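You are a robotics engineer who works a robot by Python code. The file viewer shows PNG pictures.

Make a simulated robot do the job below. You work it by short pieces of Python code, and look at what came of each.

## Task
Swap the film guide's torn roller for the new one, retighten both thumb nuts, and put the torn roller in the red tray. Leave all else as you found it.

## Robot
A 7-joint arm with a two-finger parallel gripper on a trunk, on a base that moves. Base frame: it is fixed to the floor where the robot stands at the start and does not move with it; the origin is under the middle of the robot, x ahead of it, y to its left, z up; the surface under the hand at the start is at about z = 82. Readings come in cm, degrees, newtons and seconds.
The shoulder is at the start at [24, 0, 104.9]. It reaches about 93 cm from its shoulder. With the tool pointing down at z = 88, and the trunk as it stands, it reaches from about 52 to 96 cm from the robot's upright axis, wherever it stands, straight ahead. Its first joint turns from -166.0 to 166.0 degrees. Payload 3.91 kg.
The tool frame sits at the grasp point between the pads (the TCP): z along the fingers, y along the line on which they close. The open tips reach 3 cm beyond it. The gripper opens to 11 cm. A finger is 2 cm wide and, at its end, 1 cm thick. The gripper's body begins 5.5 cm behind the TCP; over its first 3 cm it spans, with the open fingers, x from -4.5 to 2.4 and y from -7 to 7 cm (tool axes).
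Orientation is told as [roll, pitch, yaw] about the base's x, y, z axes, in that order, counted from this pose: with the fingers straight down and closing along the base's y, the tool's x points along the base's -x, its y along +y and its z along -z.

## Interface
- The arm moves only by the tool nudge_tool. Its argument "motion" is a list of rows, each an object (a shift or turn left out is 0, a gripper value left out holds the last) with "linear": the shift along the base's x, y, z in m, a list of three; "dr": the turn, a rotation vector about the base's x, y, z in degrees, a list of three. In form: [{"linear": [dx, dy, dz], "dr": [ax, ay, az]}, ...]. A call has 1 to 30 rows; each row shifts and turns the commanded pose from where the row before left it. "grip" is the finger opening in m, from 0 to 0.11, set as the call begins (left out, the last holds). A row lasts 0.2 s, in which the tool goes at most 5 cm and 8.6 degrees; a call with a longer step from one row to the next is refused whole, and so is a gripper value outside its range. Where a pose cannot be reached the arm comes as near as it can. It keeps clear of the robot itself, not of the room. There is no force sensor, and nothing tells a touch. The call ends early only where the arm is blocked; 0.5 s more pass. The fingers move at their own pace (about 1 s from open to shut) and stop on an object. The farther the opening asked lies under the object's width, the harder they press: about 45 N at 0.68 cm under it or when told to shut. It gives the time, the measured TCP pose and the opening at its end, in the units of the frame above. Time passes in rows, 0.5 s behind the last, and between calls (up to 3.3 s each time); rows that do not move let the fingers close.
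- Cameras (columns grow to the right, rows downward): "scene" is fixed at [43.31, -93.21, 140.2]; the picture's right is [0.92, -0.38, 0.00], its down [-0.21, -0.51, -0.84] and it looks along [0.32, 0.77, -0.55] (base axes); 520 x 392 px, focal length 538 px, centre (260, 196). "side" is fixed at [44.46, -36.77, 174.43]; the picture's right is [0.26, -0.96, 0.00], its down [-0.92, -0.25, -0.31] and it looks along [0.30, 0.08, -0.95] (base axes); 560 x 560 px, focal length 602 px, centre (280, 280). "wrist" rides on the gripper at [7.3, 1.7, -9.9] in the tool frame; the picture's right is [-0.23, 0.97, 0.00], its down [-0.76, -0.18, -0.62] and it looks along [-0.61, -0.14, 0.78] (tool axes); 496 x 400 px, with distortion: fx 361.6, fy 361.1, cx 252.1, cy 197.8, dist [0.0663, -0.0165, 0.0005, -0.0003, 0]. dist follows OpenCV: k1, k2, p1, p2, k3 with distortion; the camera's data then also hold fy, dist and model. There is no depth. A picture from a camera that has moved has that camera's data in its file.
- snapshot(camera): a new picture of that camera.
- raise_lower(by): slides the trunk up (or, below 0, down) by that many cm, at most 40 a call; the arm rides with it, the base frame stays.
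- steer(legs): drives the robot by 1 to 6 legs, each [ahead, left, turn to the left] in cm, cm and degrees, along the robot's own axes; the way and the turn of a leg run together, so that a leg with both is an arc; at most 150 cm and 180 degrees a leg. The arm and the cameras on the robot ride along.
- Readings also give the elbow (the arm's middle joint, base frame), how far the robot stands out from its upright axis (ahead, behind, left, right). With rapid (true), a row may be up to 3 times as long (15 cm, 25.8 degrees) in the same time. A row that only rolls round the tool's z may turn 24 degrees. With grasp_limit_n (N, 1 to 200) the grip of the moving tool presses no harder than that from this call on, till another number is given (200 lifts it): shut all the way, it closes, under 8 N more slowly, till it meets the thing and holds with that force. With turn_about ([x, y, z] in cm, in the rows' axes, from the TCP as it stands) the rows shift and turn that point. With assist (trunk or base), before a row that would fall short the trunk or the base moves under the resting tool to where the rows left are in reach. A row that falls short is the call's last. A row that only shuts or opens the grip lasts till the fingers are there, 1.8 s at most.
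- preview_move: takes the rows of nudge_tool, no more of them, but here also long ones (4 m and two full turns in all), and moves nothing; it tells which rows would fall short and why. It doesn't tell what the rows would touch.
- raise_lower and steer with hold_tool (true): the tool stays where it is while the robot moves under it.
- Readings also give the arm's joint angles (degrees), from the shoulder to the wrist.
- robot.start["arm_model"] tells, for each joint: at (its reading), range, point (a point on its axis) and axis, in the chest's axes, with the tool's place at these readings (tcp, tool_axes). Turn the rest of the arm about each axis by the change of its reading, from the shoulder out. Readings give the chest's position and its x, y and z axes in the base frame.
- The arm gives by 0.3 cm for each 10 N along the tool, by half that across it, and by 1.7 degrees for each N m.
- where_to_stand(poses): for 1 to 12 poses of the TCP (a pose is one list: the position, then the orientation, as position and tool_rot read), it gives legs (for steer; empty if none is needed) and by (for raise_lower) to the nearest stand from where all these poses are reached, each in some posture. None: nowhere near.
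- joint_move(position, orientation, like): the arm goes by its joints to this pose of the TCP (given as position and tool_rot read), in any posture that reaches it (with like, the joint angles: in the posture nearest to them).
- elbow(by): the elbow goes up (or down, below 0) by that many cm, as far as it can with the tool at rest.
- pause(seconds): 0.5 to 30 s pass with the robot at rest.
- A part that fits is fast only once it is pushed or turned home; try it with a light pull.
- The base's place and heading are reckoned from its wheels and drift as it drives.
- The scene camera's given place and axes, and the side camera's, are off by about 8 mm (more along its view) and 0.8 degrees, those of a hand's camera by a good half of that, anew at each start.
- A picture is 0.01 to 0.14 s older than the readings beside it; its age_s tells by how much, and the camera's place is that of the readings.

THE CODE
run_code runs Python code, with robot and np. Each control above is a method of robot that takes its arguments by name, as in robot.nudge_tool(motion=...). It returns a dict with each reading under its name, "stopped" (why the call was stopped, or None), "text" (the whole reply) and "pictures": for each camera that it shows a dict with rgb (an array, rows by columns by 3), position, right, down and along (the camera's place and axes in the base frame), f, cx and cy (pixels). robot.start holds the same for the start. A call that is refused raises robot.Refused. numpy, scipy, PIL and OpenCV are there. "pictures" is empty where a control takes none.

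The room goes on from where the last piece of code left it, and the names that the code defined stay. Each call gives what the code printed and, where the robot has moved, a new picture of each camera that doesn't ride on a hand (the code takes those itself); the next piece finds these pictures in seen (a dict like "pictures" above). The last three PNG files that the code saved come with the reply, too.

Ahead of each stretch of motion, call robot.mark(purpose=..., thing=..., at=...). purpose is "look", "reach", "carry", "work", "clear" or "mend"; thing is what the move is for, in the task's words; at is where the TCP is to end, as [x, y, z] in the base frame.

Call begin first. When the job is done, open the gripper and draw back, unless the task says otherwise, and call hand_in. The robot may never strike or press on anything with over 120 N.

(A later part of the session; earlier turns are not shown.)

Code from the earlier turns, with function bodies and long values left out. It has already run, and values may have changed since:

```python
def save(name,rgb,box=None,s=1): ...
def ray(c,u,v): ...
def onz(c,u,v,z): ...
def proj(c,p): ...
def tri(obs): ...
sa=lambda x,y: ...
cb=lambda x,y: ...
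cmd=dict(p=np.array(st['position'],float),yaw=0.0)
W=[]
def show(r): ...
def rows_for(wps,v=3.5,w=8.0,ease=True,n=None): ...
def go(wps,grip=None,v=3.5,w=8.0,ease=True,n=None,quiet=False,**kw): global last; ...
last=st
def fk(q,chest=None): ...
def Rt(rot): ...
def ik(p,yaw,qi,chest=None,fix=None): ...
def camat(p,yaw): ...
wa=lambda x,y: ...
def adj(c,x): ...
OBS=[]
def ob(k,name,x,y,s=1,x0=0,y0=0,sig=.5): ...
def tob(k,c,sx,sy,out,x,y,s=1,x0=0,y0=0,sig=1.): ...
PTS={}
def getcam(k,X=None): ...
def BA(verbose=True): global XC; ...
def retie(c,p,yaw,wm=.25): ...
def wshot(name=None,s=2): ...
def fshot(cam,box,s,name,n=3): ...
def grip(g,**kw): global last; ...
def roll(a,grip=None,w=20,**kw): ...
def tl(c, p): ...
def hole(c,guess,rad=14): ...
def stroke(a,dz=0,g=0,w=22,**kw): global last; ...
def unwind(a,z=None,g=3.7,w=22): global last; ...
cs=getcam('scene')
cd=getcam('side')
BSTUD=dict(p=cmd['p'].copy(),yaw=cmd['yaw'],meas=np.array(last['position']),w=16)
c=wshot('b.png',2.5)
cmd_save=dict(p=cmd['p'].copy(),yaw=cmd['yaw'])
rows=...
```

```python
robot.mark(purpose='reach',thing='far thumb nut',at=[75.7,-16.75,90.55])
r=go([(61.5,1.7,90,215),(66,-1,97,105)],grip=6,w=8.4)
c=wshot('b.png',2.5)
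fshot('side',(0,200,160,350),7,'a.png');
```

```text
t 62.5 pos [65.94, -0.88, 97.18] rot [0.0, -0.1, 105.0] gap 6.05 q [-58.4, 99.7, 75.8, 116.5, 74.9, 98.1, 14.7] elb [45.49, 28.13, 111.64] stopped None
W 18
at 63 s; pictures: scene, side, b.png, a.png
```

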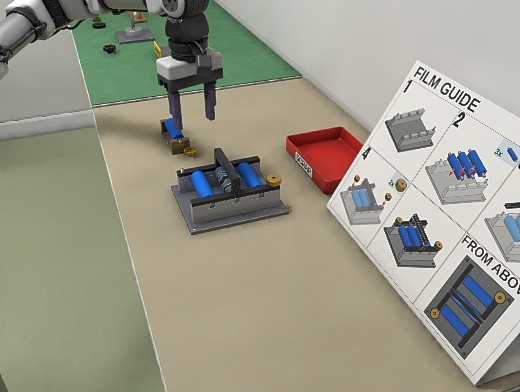

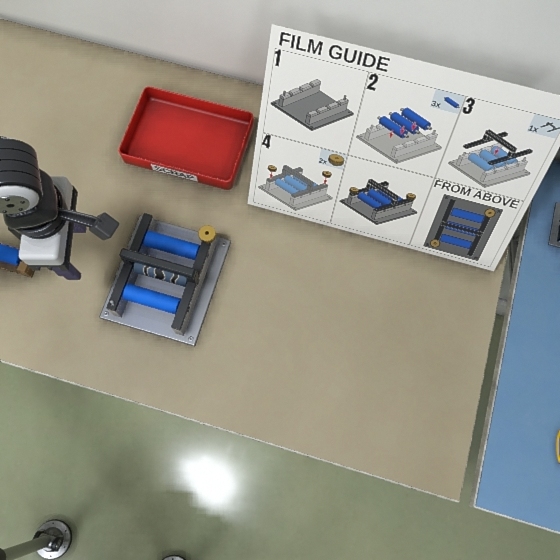

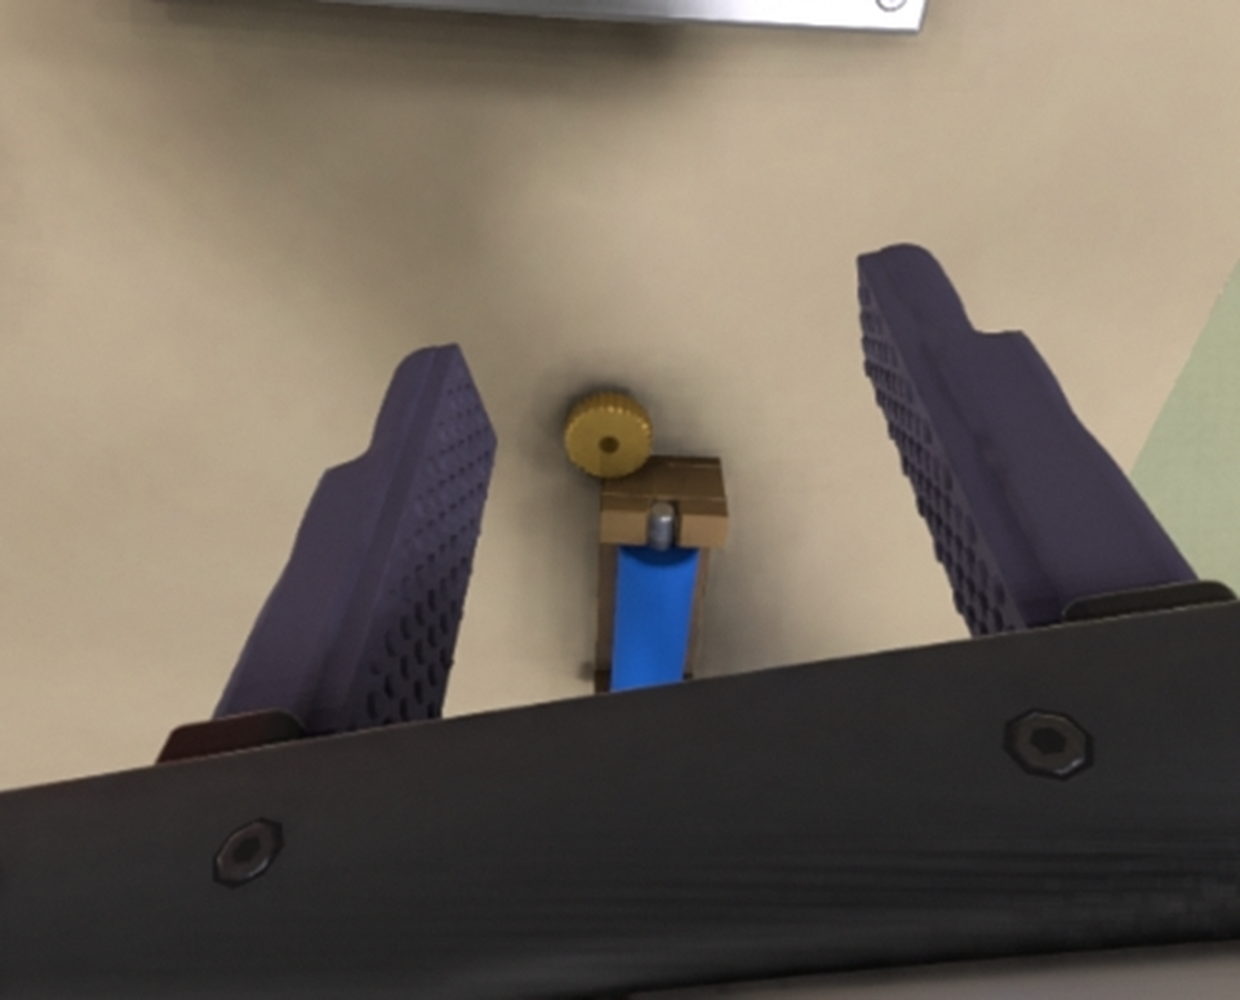

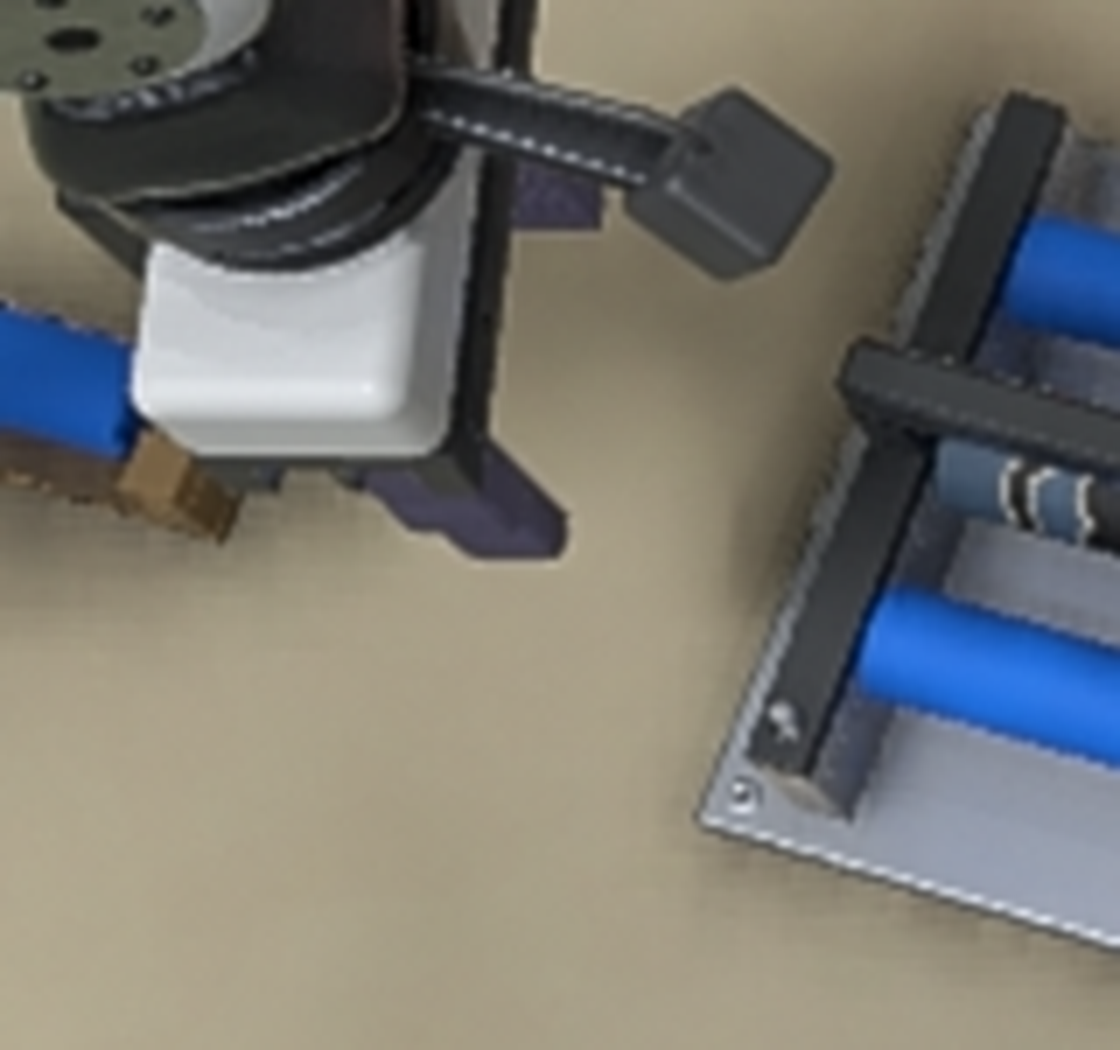

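```python
ims=[robot.snapshot(camera='wrist')['pictures']['wrist']['rgb'].astype(float) for i in range(6)]
im=np.mean(ims,0);im2=np.clip((im-40)*1.6,0,255).astype(np.uint8)
save('a.png',im2,(215,145,275,205),18)
fshot('scene',(170,135,210,170),28,'b.png',6);
```

```text
at 63 s; pictures: a.png, b.png
```

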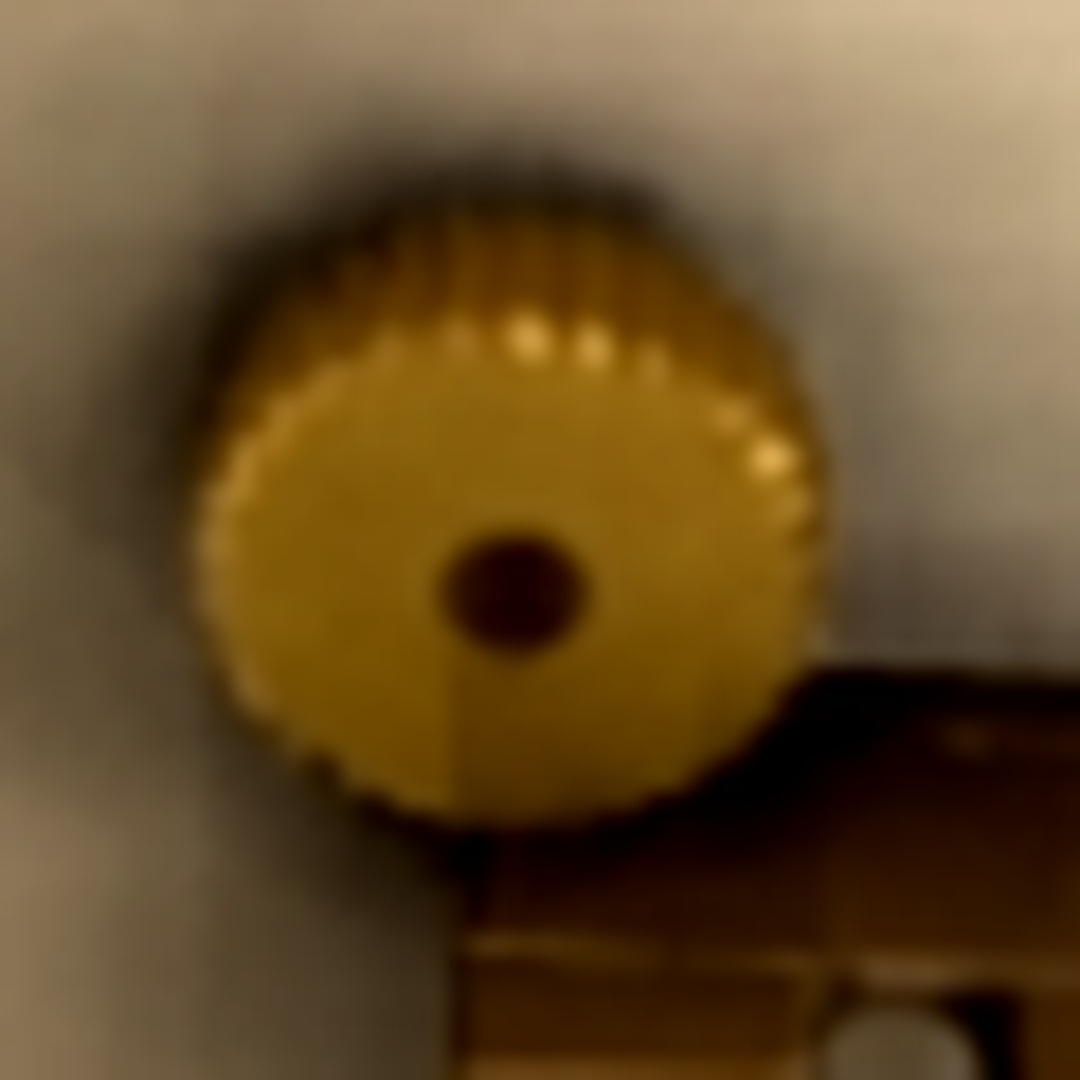

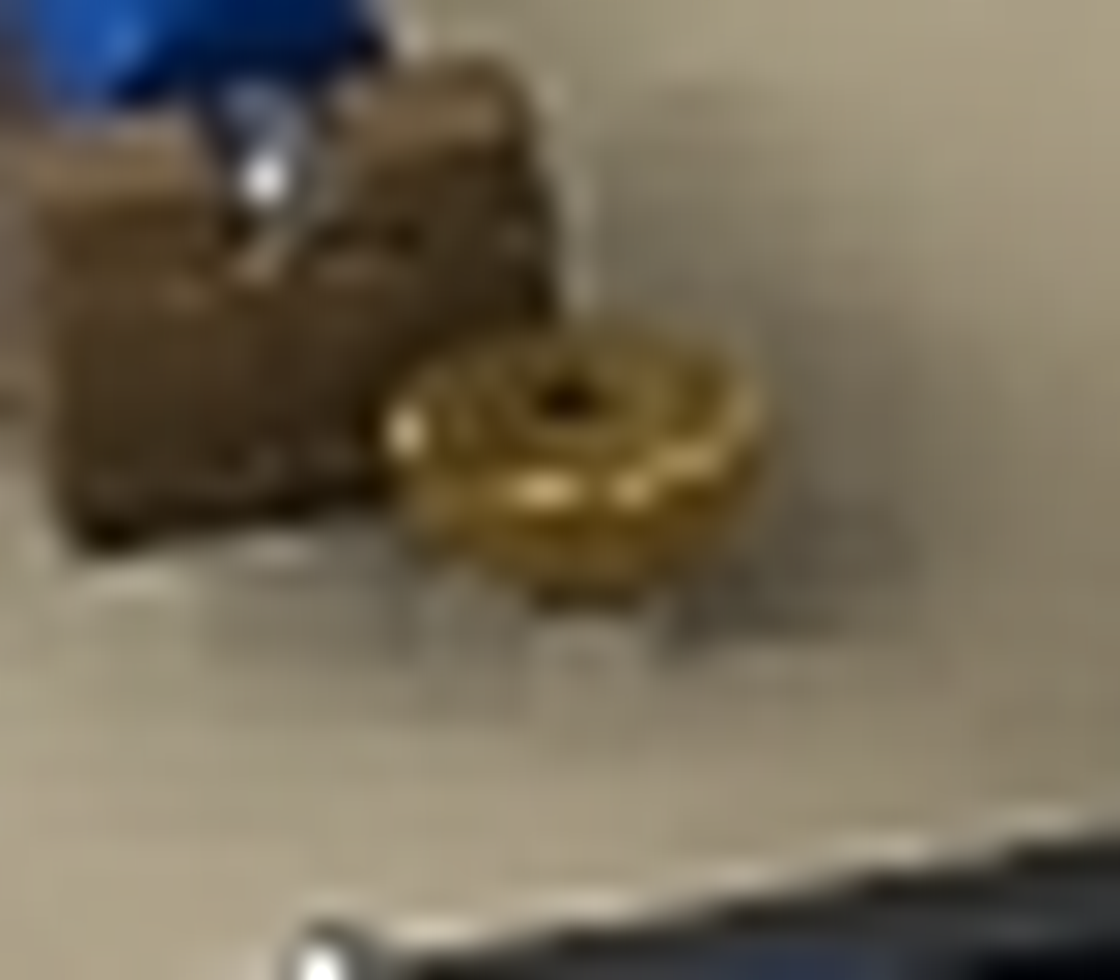

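```python
ob(18,'nB',515,592,18,215,145,.4);ob('scene','nB',572,397,28,170,135,.4)
ob(18,'pNL',919,29,2.5,0,0,1.)
ob(18,'hold_nl',720,458,2.5,0,0,.8);ob('scene','hold_nl',70,552,28,170,135,.8);ob('side','hold_nl',222,542,7,0,200,.8)
BA()
robot.mark(purpose='reach',thing='far thumb nut',at=[75.7,-16.75,90.55])
r=go([(73,-12,97.5,10),(75.7,-16.75,95,-48)],grip=4.4,w=8.4)
c=wshot('b.png',2.5)
cc=getcam(len(W)-1)
print({n:((proj(cc,p)+.5)*2.5).round().tolist() for n,p in PTS.items() if n in('A','sFR','pFR')})
fshot('side',(0,200,160,350),7,'a.png');
```

```text
A [ 75.69 -16.74  88.54] +- [0.09 0.08 0.12]
B [61.66 -6.07 88.54] +- [0.03 0.04 0.11]
hold_nl [63.25  9.7  82.06] +- [0.08 0.22 0.32]
nB [66.95  8.34 83.36] +- [0.07 0.21 0.3 ]
pFR [ 77.51 -19.57  82.7 ] +- [0.18 0.19 0.3 ]
pNL [59.82 -3.34 82.64] +- [0.05 0.06 0.2 ]
pNR [ 59.42 -19.06  82.53] +- [0.09 0.1  0.2 ]
rFLi [76.81 -7.02 87.05] +- [0.11 0.07 0.16]
rFLo [76.9  -5.77 86.96] +- [0.16 0.12 0.22]
rNRi [ 60.53 -15.72  87.04] +- [0.08 0.08 0.19]
rNRo [ 60.4  -17.    87.13] +- [0.08 0.08 0.19]
sFL [76.93 -4.5  82.76] +- [0.21 0.08 0.29]
sFR [ 76.71 -18.64  82.73] +- [0.11 0.1  0.14]
sNL [60.6  -4.16 82.73] +- [0.04 0.04 0.14]
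sNR [ 60.28 -18.27  82.73] +- [0.06 0.07 0.14]
wNLo [60.72 -5.37 82.7 ] +- [0.04 0.05 0.19]
cams [-0.48  0.02  0.61  0.07 -0.25  0.12] [-0.38 -0.2   1.84 -0.76 -0.71 -0.08] [-0.15 -0.08 -0.11 -0.04  0.23  0.13] [-0.06 -0.01] rms 0.32950697875838414
t 66.8 pos [75.6, -16.67, 95.06] rot [0.0, -0.2, -48.0] gap 4.46 q [-28.3, 96.0, 80.7, 91.9, 83.7, 98.9, 163.5] elb [57.09, 13.92, 109.63] stopped None
W 19
{'A': [659.0, 262.0], 'pFR': [661.0, 289.0], 'sFR': [652.0, 245.0]}
at 67 s; pictures: scene, side, b.png, a.png
```

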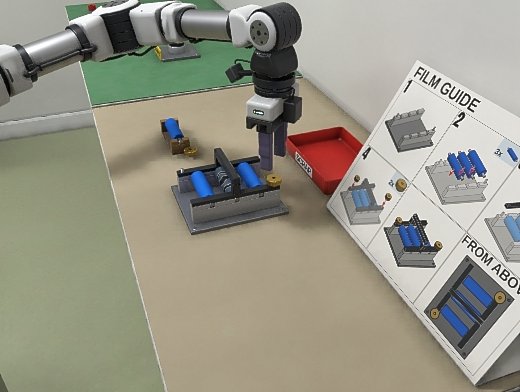

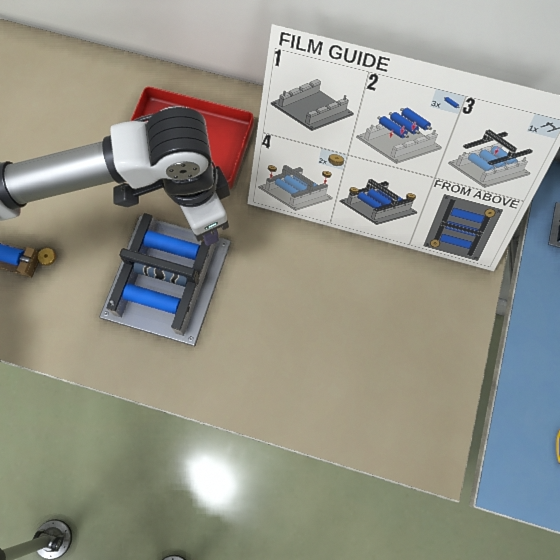

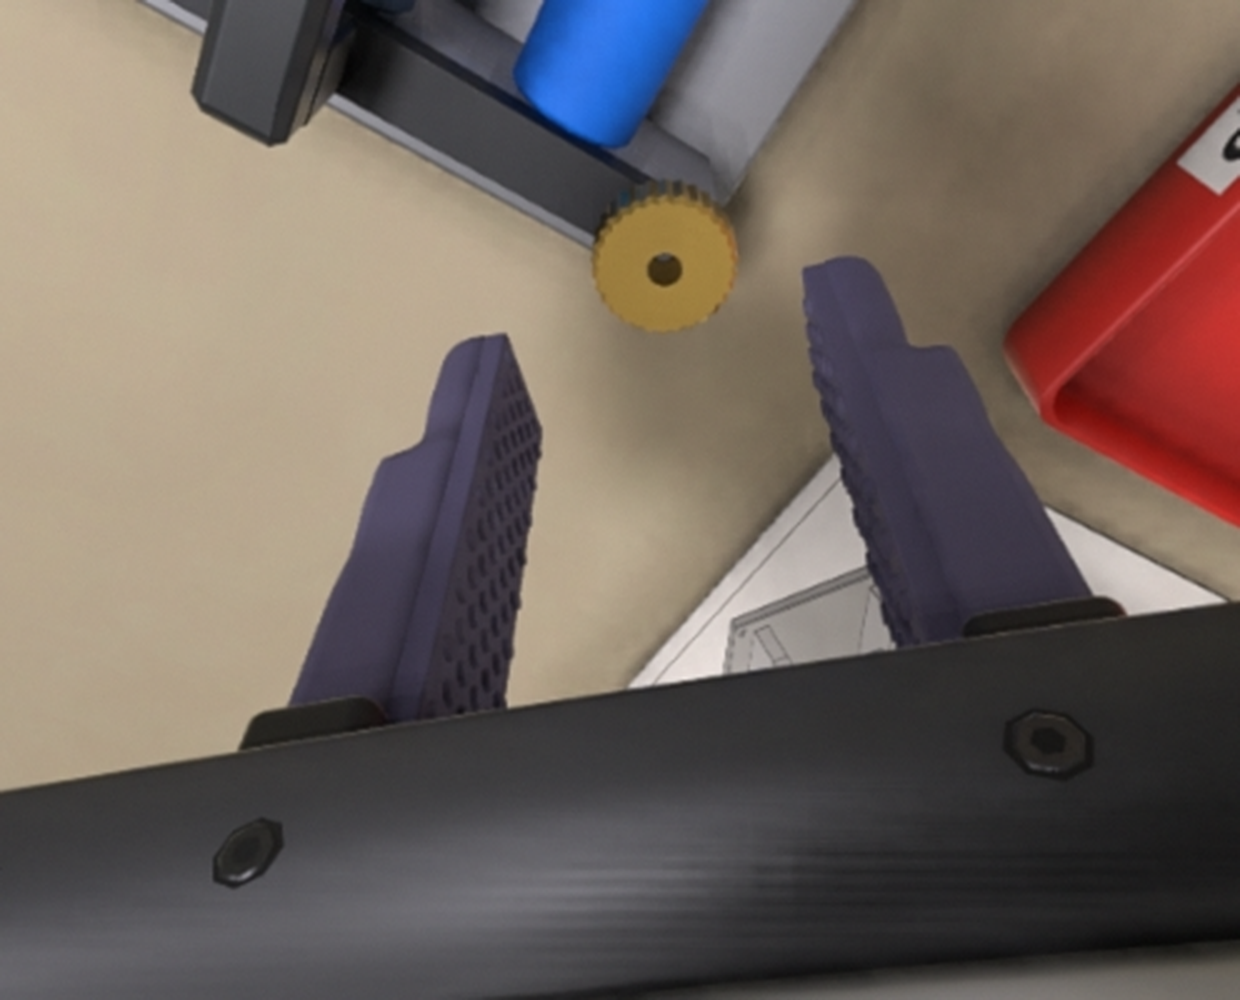

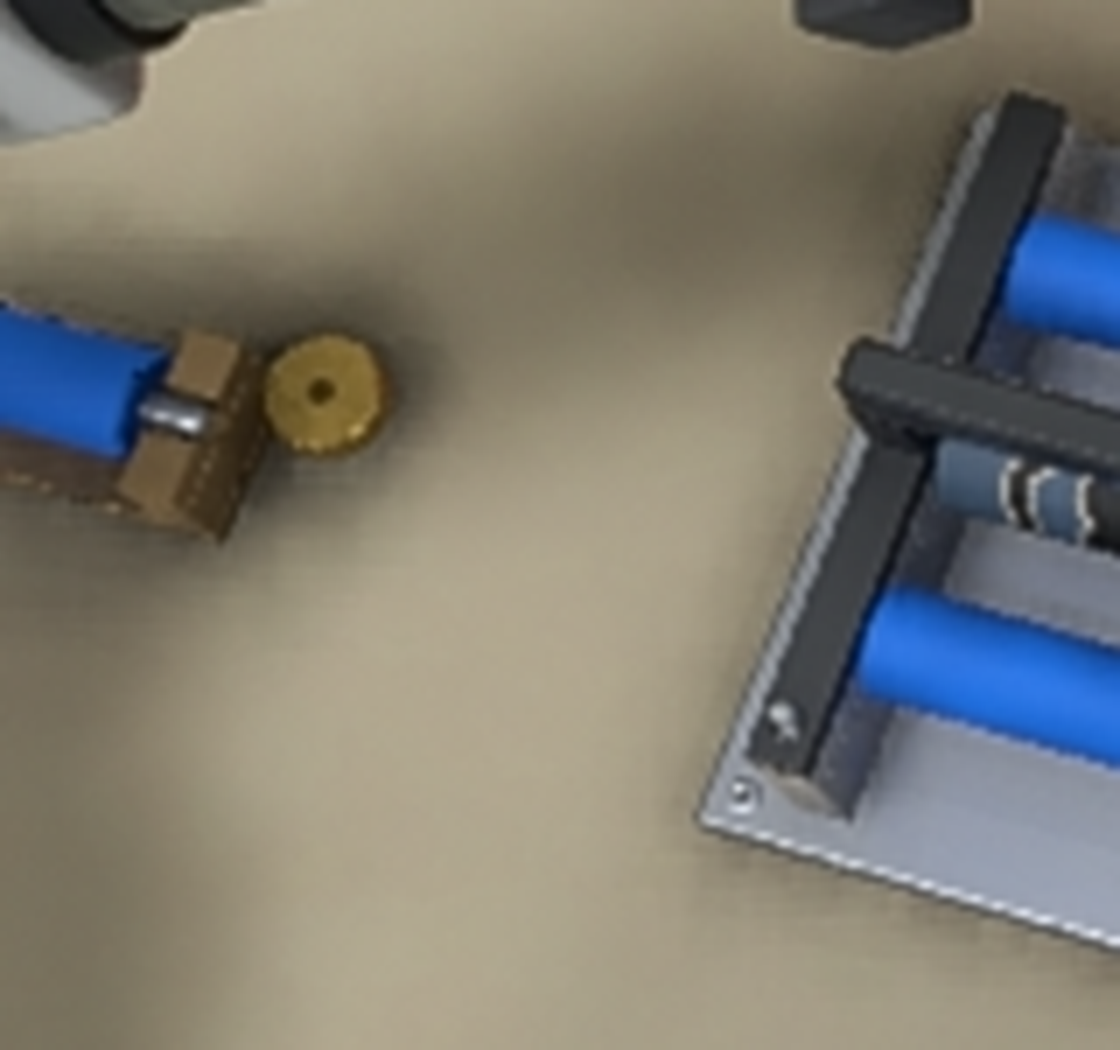

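```python
h,_=hole(W[19],(265,107),11);print(h)
OBS.append((19,'A',h[0],h[1],.4));ob('side','nB',321,391,7,0,200,.4)
BA(False);print(PTS['A'],PTS['B'],PTS['nB'])
p=onz(getcam(19),*h,88.54);print(p)
tgt=(p+PTS['A'])/2
r=go([(tgt[0],tgt[1],90.4,-48)],grip=3.8,v=2)
c=wshot('a.png',2.5);h,_=hole(c,(265,155));print(h,cmd)
print(tl(c,onz(getcam(len(W)-1),*h,88.54)))
fshot('scene',(245,145,305,205),16,'b.png');
```

```text
[265.39 107.55]
cams [-0.46  0.01  0.59  0.03 -0.33  0.07] [-0.25 -0.11  1.18 -0.75 -0.7  -0.11] [-0.01 -0.21 -0.61 -0.09  0.25  0.07] [-0.06 -0.01] rms 0.3590556967413231
[ 75.83 -16.82  88.49] [61.67 -6.09 88.49] [66.99  8.31 83.37]
[ 75.85 -16.83  88.54]
t 68.1 pos [75.72, -16.84, 90.42] rot [0.0, -0.2, -48.0] gap 3.83 q [-28.7, 92.7, 84.2, 93.1, 87.1, 95.4, 163.3] elb [57.33, 14.33, 107.16] stopped None
W 20
[266.07 157.58] {'p': array([ 75.84, -16.82,  90.4 ]), 'yaw': -48.0}
[-0.01  0.02  1.87]
at 68 s; pictures: scene, side, a.png, b.png
```

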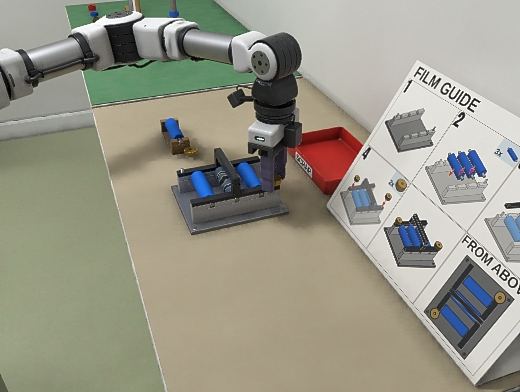

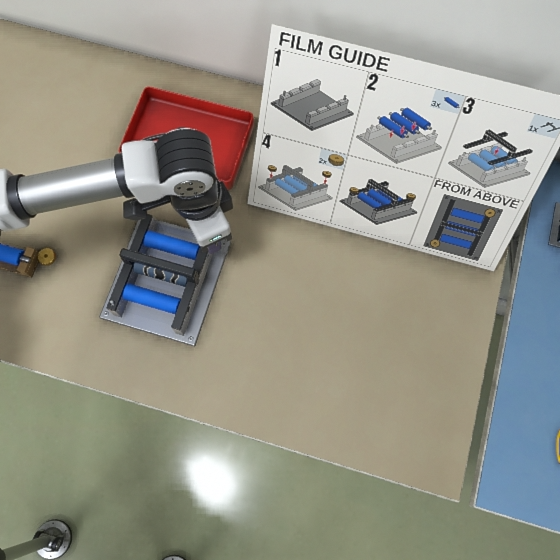

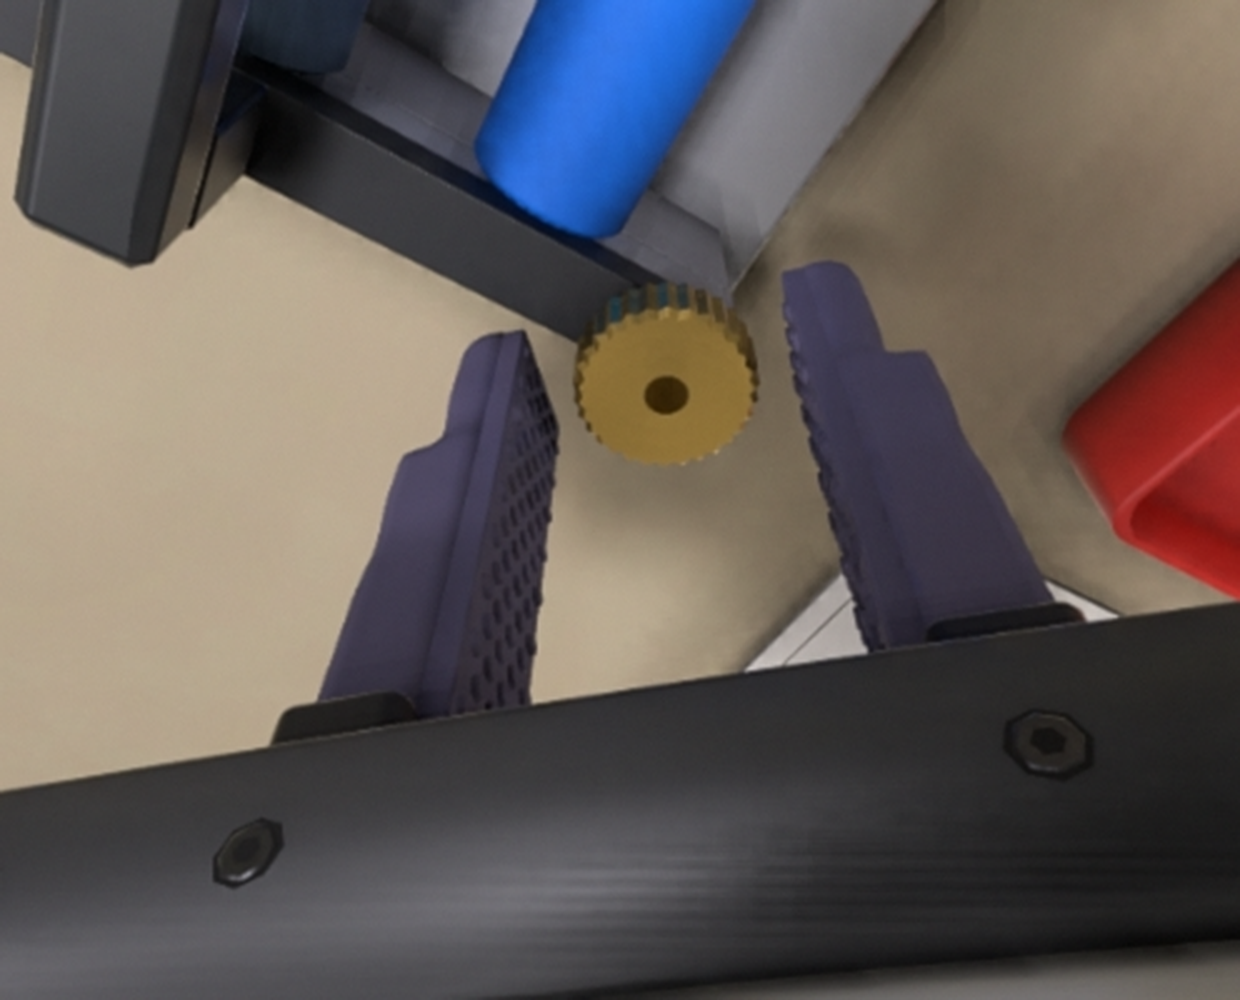

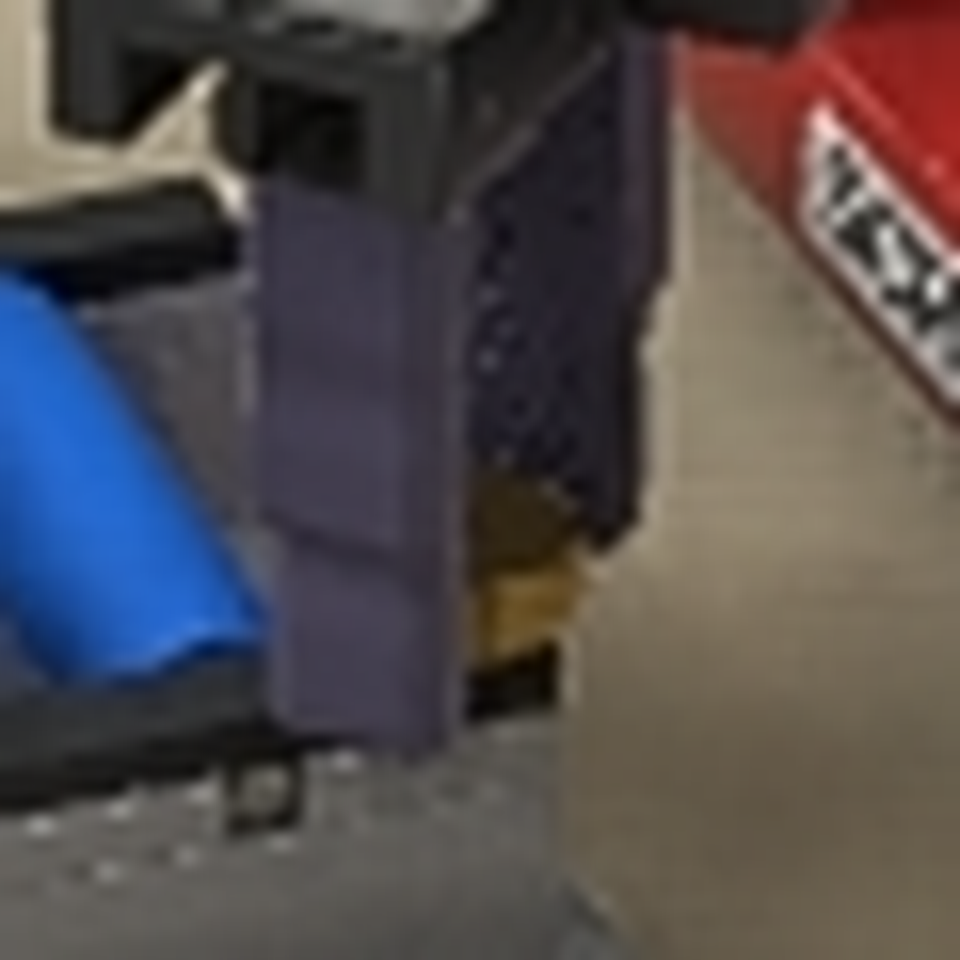

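```python
OBS.append((20,'A',h[0],h[1],.4))
robot.mark(purpose='work',thing='far thumb nut',at=[75.84,-16.82,90.9])
grip(0)
go([(*(cmd['p']+[0,0,.1]),cmd['yaw']+330)],w=22)
c=wshot();print(hole(c,(265,157)))
ims=[]
ims.append(fshot('scene',(255,160,295,200),16,'b.png'))
for i in range(2):
    unwind(-330)
    c=wshot();print(hole(c,(265,157)))
    grip(0,grasp_limit_n=20)
    go([(*(cmd['p']+[0,0,.09]),cmd['yaw']+330)],w=22)
    c=wshot();print(hole(c,(265,157)),cmd)
    ims.append(fshot('scene',(255,160,295,200),16,'b.png'))
save('b.png',np.hstack([i[160:200,255:295] for i in ims]),None,12)
save('a.png',c['rgb'],None,2.5)
```

```text
t 68.8 pos [75.74, -16.83, 90.4] rot [0.0, -0.2, -48.0] gap 2.59 q [-28.7, 92.7, 84.2, 93.1, 87.1, 95.4, 163.3] elb [57.33, 14.33, 107.16] stopped None
t 72.6 pos [75.75, -16.8, 90.48] rot [-0.1, 0.0, -77.9] gap 2.59 q [-28.7, 104.4, 94.7, 92.8, 75.8, 84.7, -165.0] elb [56.3, 13.85, 113.28] stopped None
W 21
(array([265.48, 157.94]), np.float64(201.16825376101525))
t 77.4 pos [75.84, -16.84, 90.6] rot [-0.2, -0.1, -48.0] gap 3.69 q [-28.5, 93.6, 84.2, 92.6, 86.0, 95.6, 163.6] elb [56.95, 13.94, 107.34] stopped None
W 22
(array([265.02, 155.87]), np.float64(205.45727144643206))
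t 78.7 pos [75.84, -16.84, 90.61] rot [-0.2, -0.1, -48.0] gap 2.65 q [-28.5, 93.6, 84.2, 92.6, 86.0, 95.6, 163.6] elb [56.95, 13.94, 107.34] stopped None
t 82.5 pos [75.74, -16.82, 90.64] rot [-0.1, 0.0, -78.0] gap 2.65 q [-28.6, 104.5, 94.9, 92.7, 75.6, 84.7, -164.9] elb [56.34, 13.58, 113.92] stopped None
W 23
(array([265.17, 155.91]), np.float64(199.7804896484727)) {'p': array([ 75.84, -16.82,  90.59]), 'yaw': 282.0}
t 86.7 pos [75.74, -16.78, 90.67] rot [-0.1, 0.2, -48.0] gap 3.69 q [-28.5, 93.7, 84.0, 92.6, 85.9, 95.8, 163.5] elb [57.03, 13.97, 107.31] stopped None
W 24
(array([265.75, 156.23]), np.float64(203.0184354188894))
t 87.8 pos [75.75, -16.77, 90.67] rot [-0.1, 0.1, -48.1] gap 2.61 q [-28.5, 93.8, 84.0, 92.6, 85.9, 95.8, 163.6] elb [57.03, 13.97, 107.31] stopped None
t 91.6 pos [75.85, -16.75, 90.74] rot [0.0, -0.1, -77.9] gap 2.6 q [-28.8, 104.0, 94.4, 92.9, 76.1, 84.9, -165.1] elb [56.2, 13.98, 113.57] stopped None
W 25
(array([265.32, 156.34]), np.float64(199.43248214091022)) {'p': array([ 75.84, -16.82,  90.68]), 'yaw': 282.0}
at 92 s; pictures: scene, side, b.png, a.png
```

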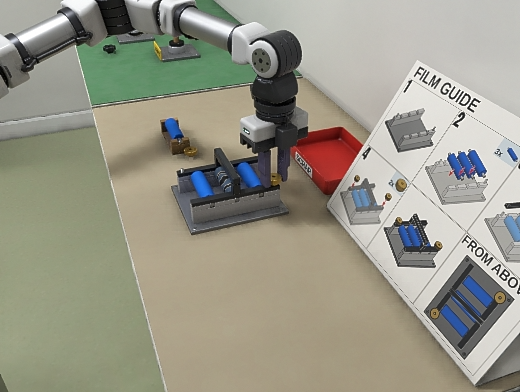

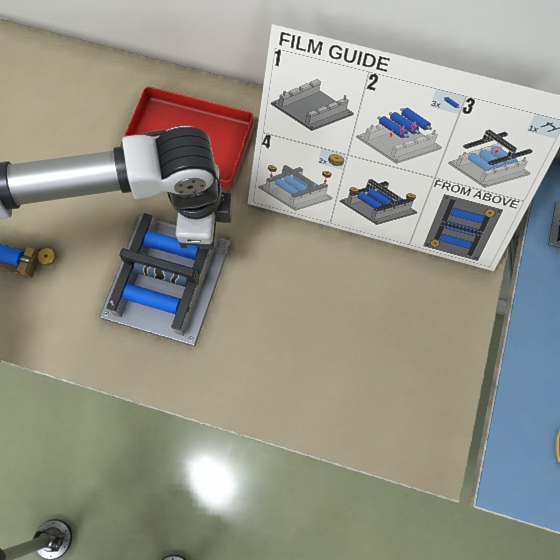

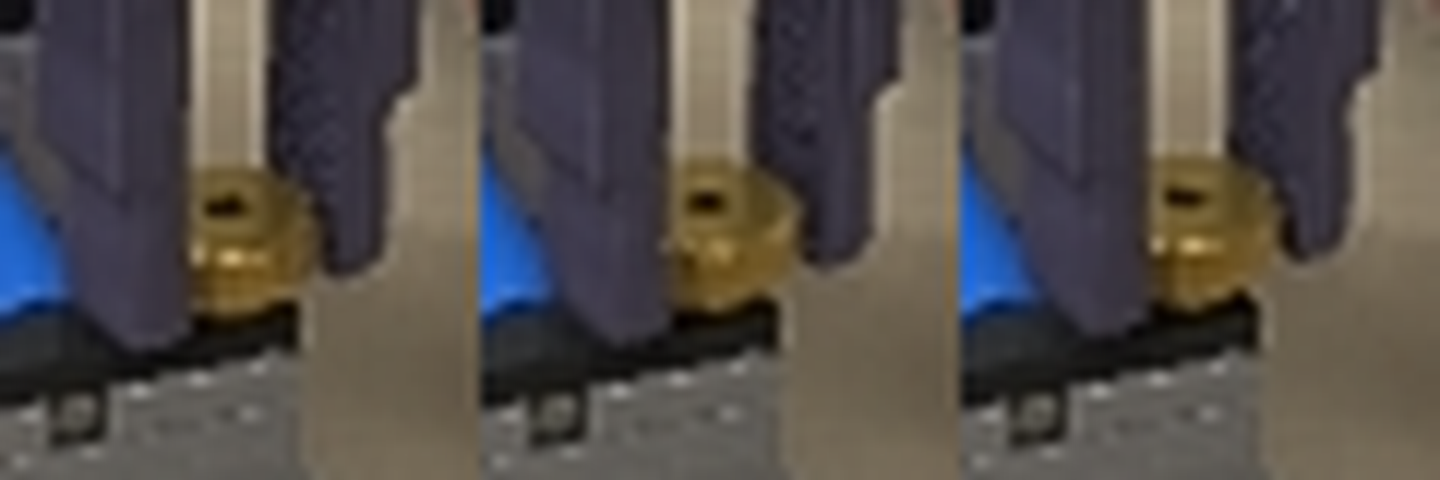

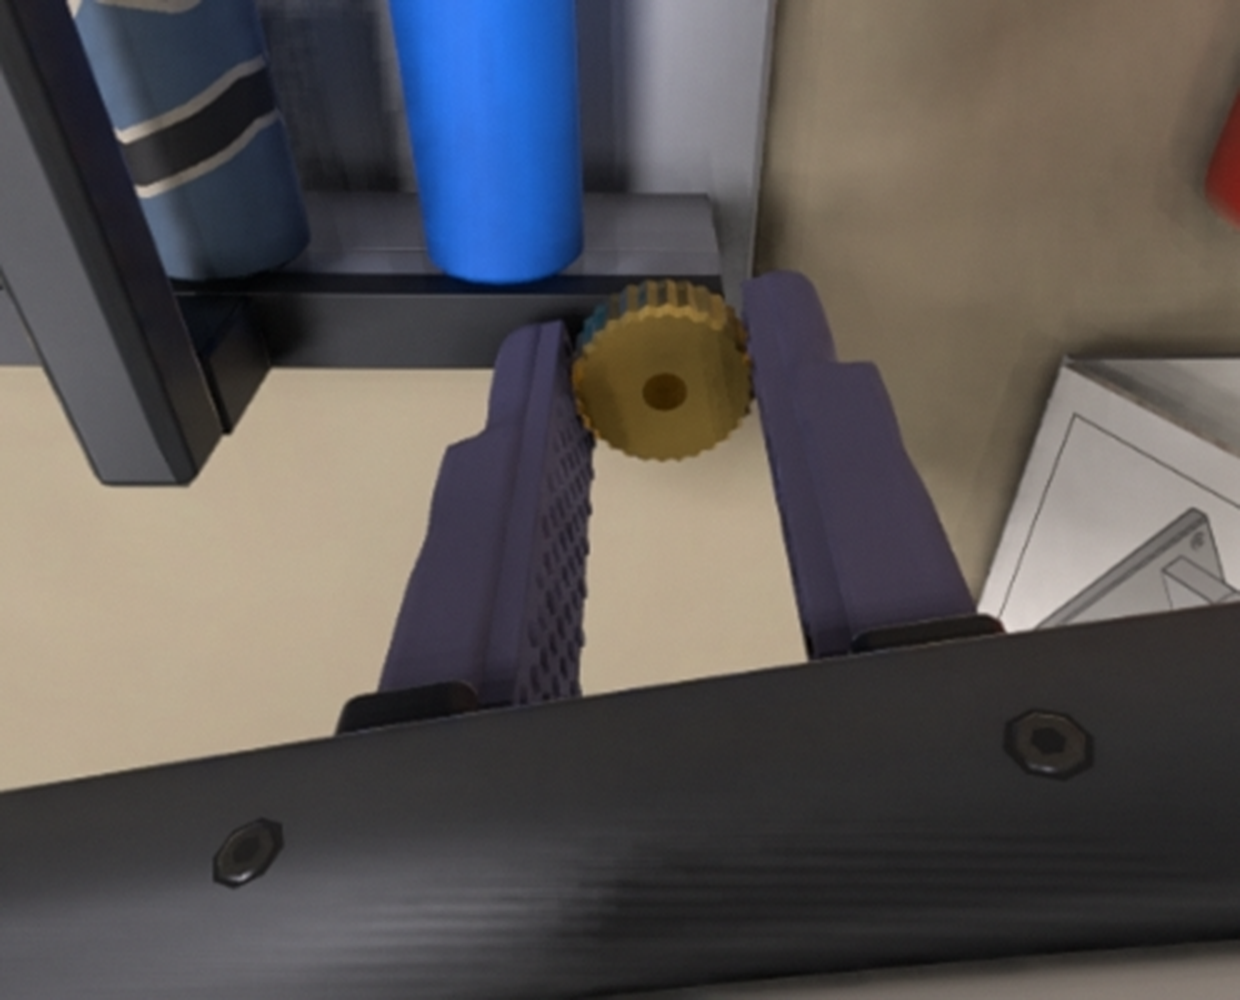

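```python
ims=[]
for z,dz in ((90.62,.09),(90.66,.35)):
    unwind(-330,z)
    c=wshot();print(hole(c,(265,157)))
    grip(0)
    go([(*(cmd['p']+[0,0,dz]),cmd['yaw']+330)],w=22)
    c=wshot();print(hole(c,(265,157)),cmd)
    ims.append(fshot('scene',(255,160,295,200),16,'b.png'))
save('b.png',np.hstack([i[160:200,255:295] for i in ims]),None,12)
save('a.png',c['rgb'],None,2.5)
```

```text
t 96.0 pos [75.87, -16.75, 90.76] rot [-0.1, -0.1, -48.0] gap 3.7 q [-28.6, 93.8, 84.0, 92.7, 85.8, 95.7, 163.5] elb [57.15, 13.97, 107.24] stopped None
W 26
(array([265.42, 155.82]), np.float64(204.16436460717955))
t 97.1 pos [75.87, -16.75, 90.76] rot [0.0, -0.1, -48.2] gap 2.62 q [-28.6, 93.8, 84.0, 92.7, 85.8, 95.7, 163.6] elb [57.15, 13.97, 107.24] stopped None
t 100.9 pos [75.74, -16.69, 90.9] rot [0.0, -0.1, -77.9] gap 2.61 q [-28.7, 104.1, 94.0, 92.7, 76.0, 85.6, -165.0] elb [56.08, 13.83, 113.51] stopped None
W 27
(array([265.29, 155.83]), np.float64(197.40855600002607)) {'p': array([ 75.84, -16.82,  90.71]), 'yaw': 282.0}
t 105.3 pos [75.78, -16.69, 91.0] rot [-0.1, -0.1, -48.1] gap 3.73 q [-28.6, 93.4, 83.7, 92.7, 86.2, 95.9, 163.5] elb [57.17, 14.04, 107.26] stopped None
W 28
(array([265.14, 154.85]), np.float64(202.2005036616378))
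t 106.4 pos [75.78, -16.69, 91.0] rot [-0.2, -0.3, -48.2] gap 2.6 q [-28.6, 93.4, 83.7, 92.7, 86.2, 95.9, 163.6] elb [57.17, 14.04, 107.26] stopped None
t 110.2 pos [75.75, -16.71, 91.1] rot [-0.3, -0.1, -78.0] gap 2.59 q [-28.8, 104.4, 93.9, 92.6, 75.5, 85.5, -164.8] elb [56.42, 13.79, 113.6] stopped None
W 29
(array([265.31, 154.69]), np.float64(198.39514358065895)) {'p': array([ 75.84, -16.82,  91.01]), 'yaw': 282.0}
at 110 s; pictures: scene, side, b.png, a.png
```

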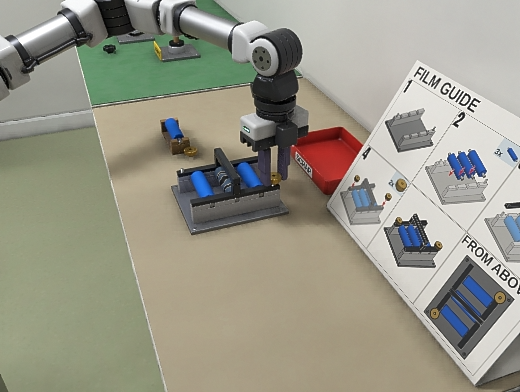

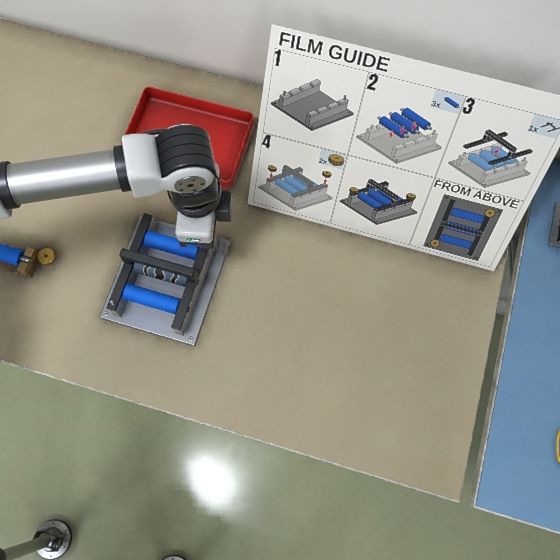

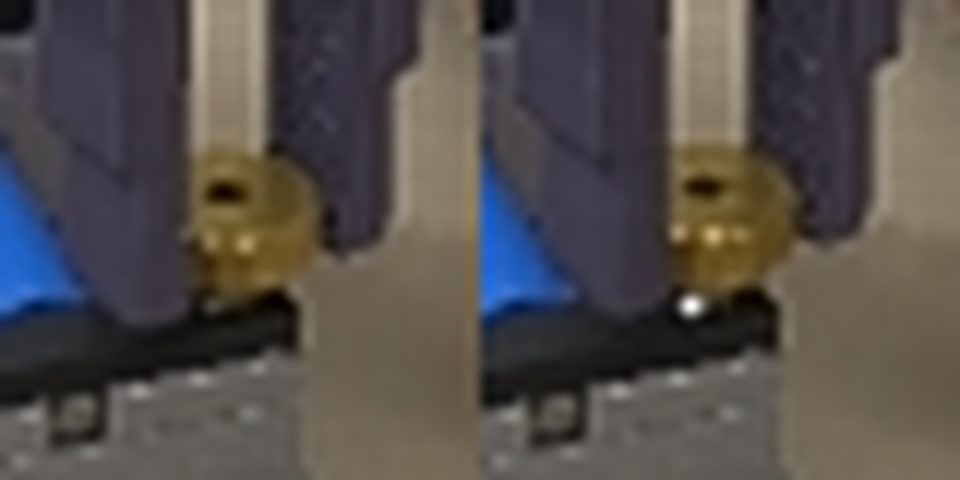

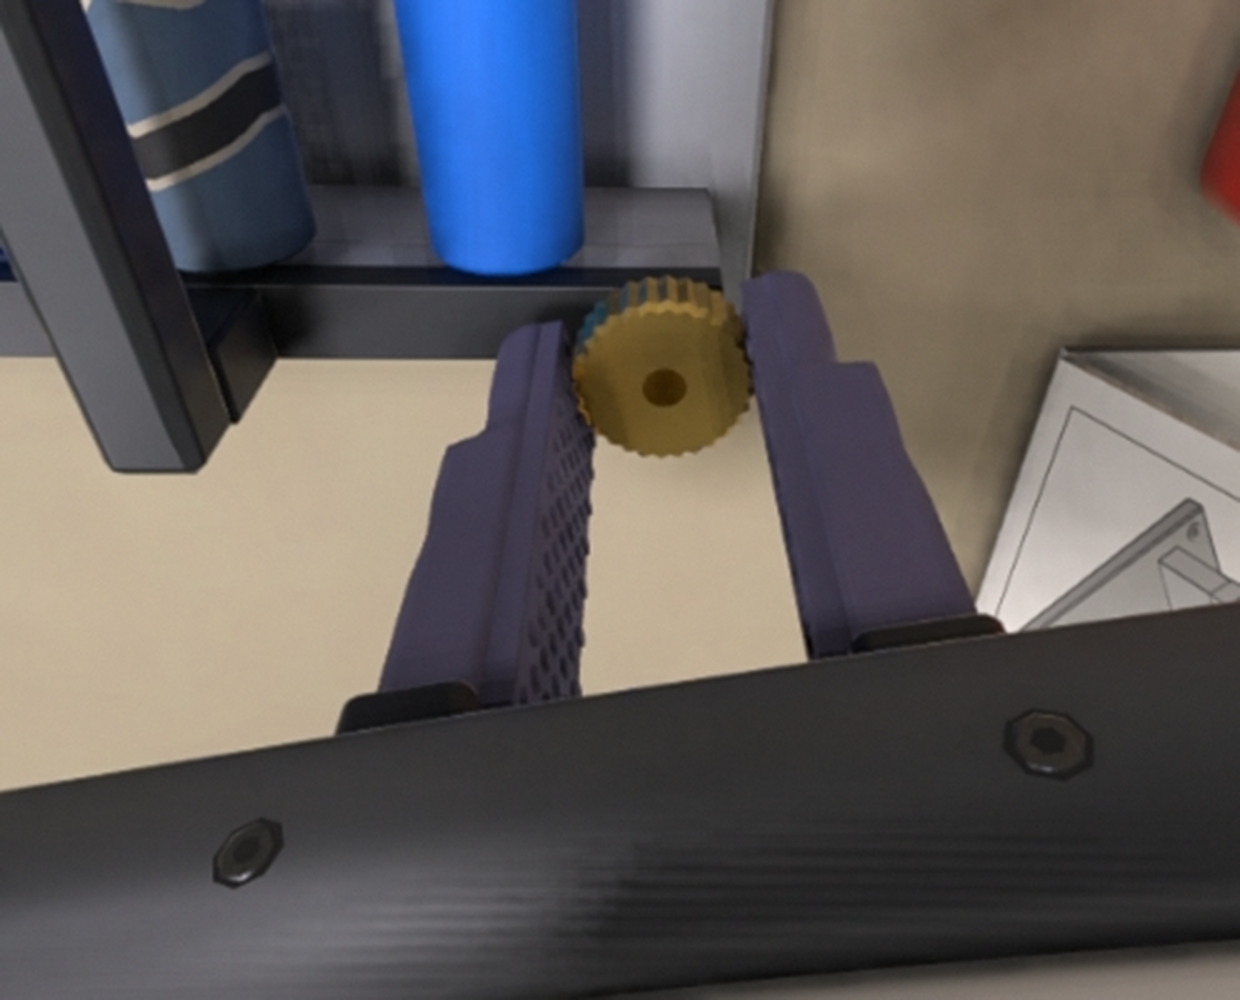

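```python
cmd['p'][2]=91.35
unwind(-330,90.75)
c=wshot('a.png',2.5);h,_=hole(c,(265,157));print(h)
fshot('scene',(255,160,295,200),16,'b.png');
```

```text
t 114.6 pos [75.66, -16.66, 90.58] rot [-0.1, 0.2, -48.2] gap 3.71 q [-28.5, 93.6, 84.1, 92.5, 85.9, 95.7, 163.8] elb [57.3, 14.22, 107.44] stopped None
W 30
[265.59 160.15]
at 115 s; pictures: scene, side, a.png, b.png
```

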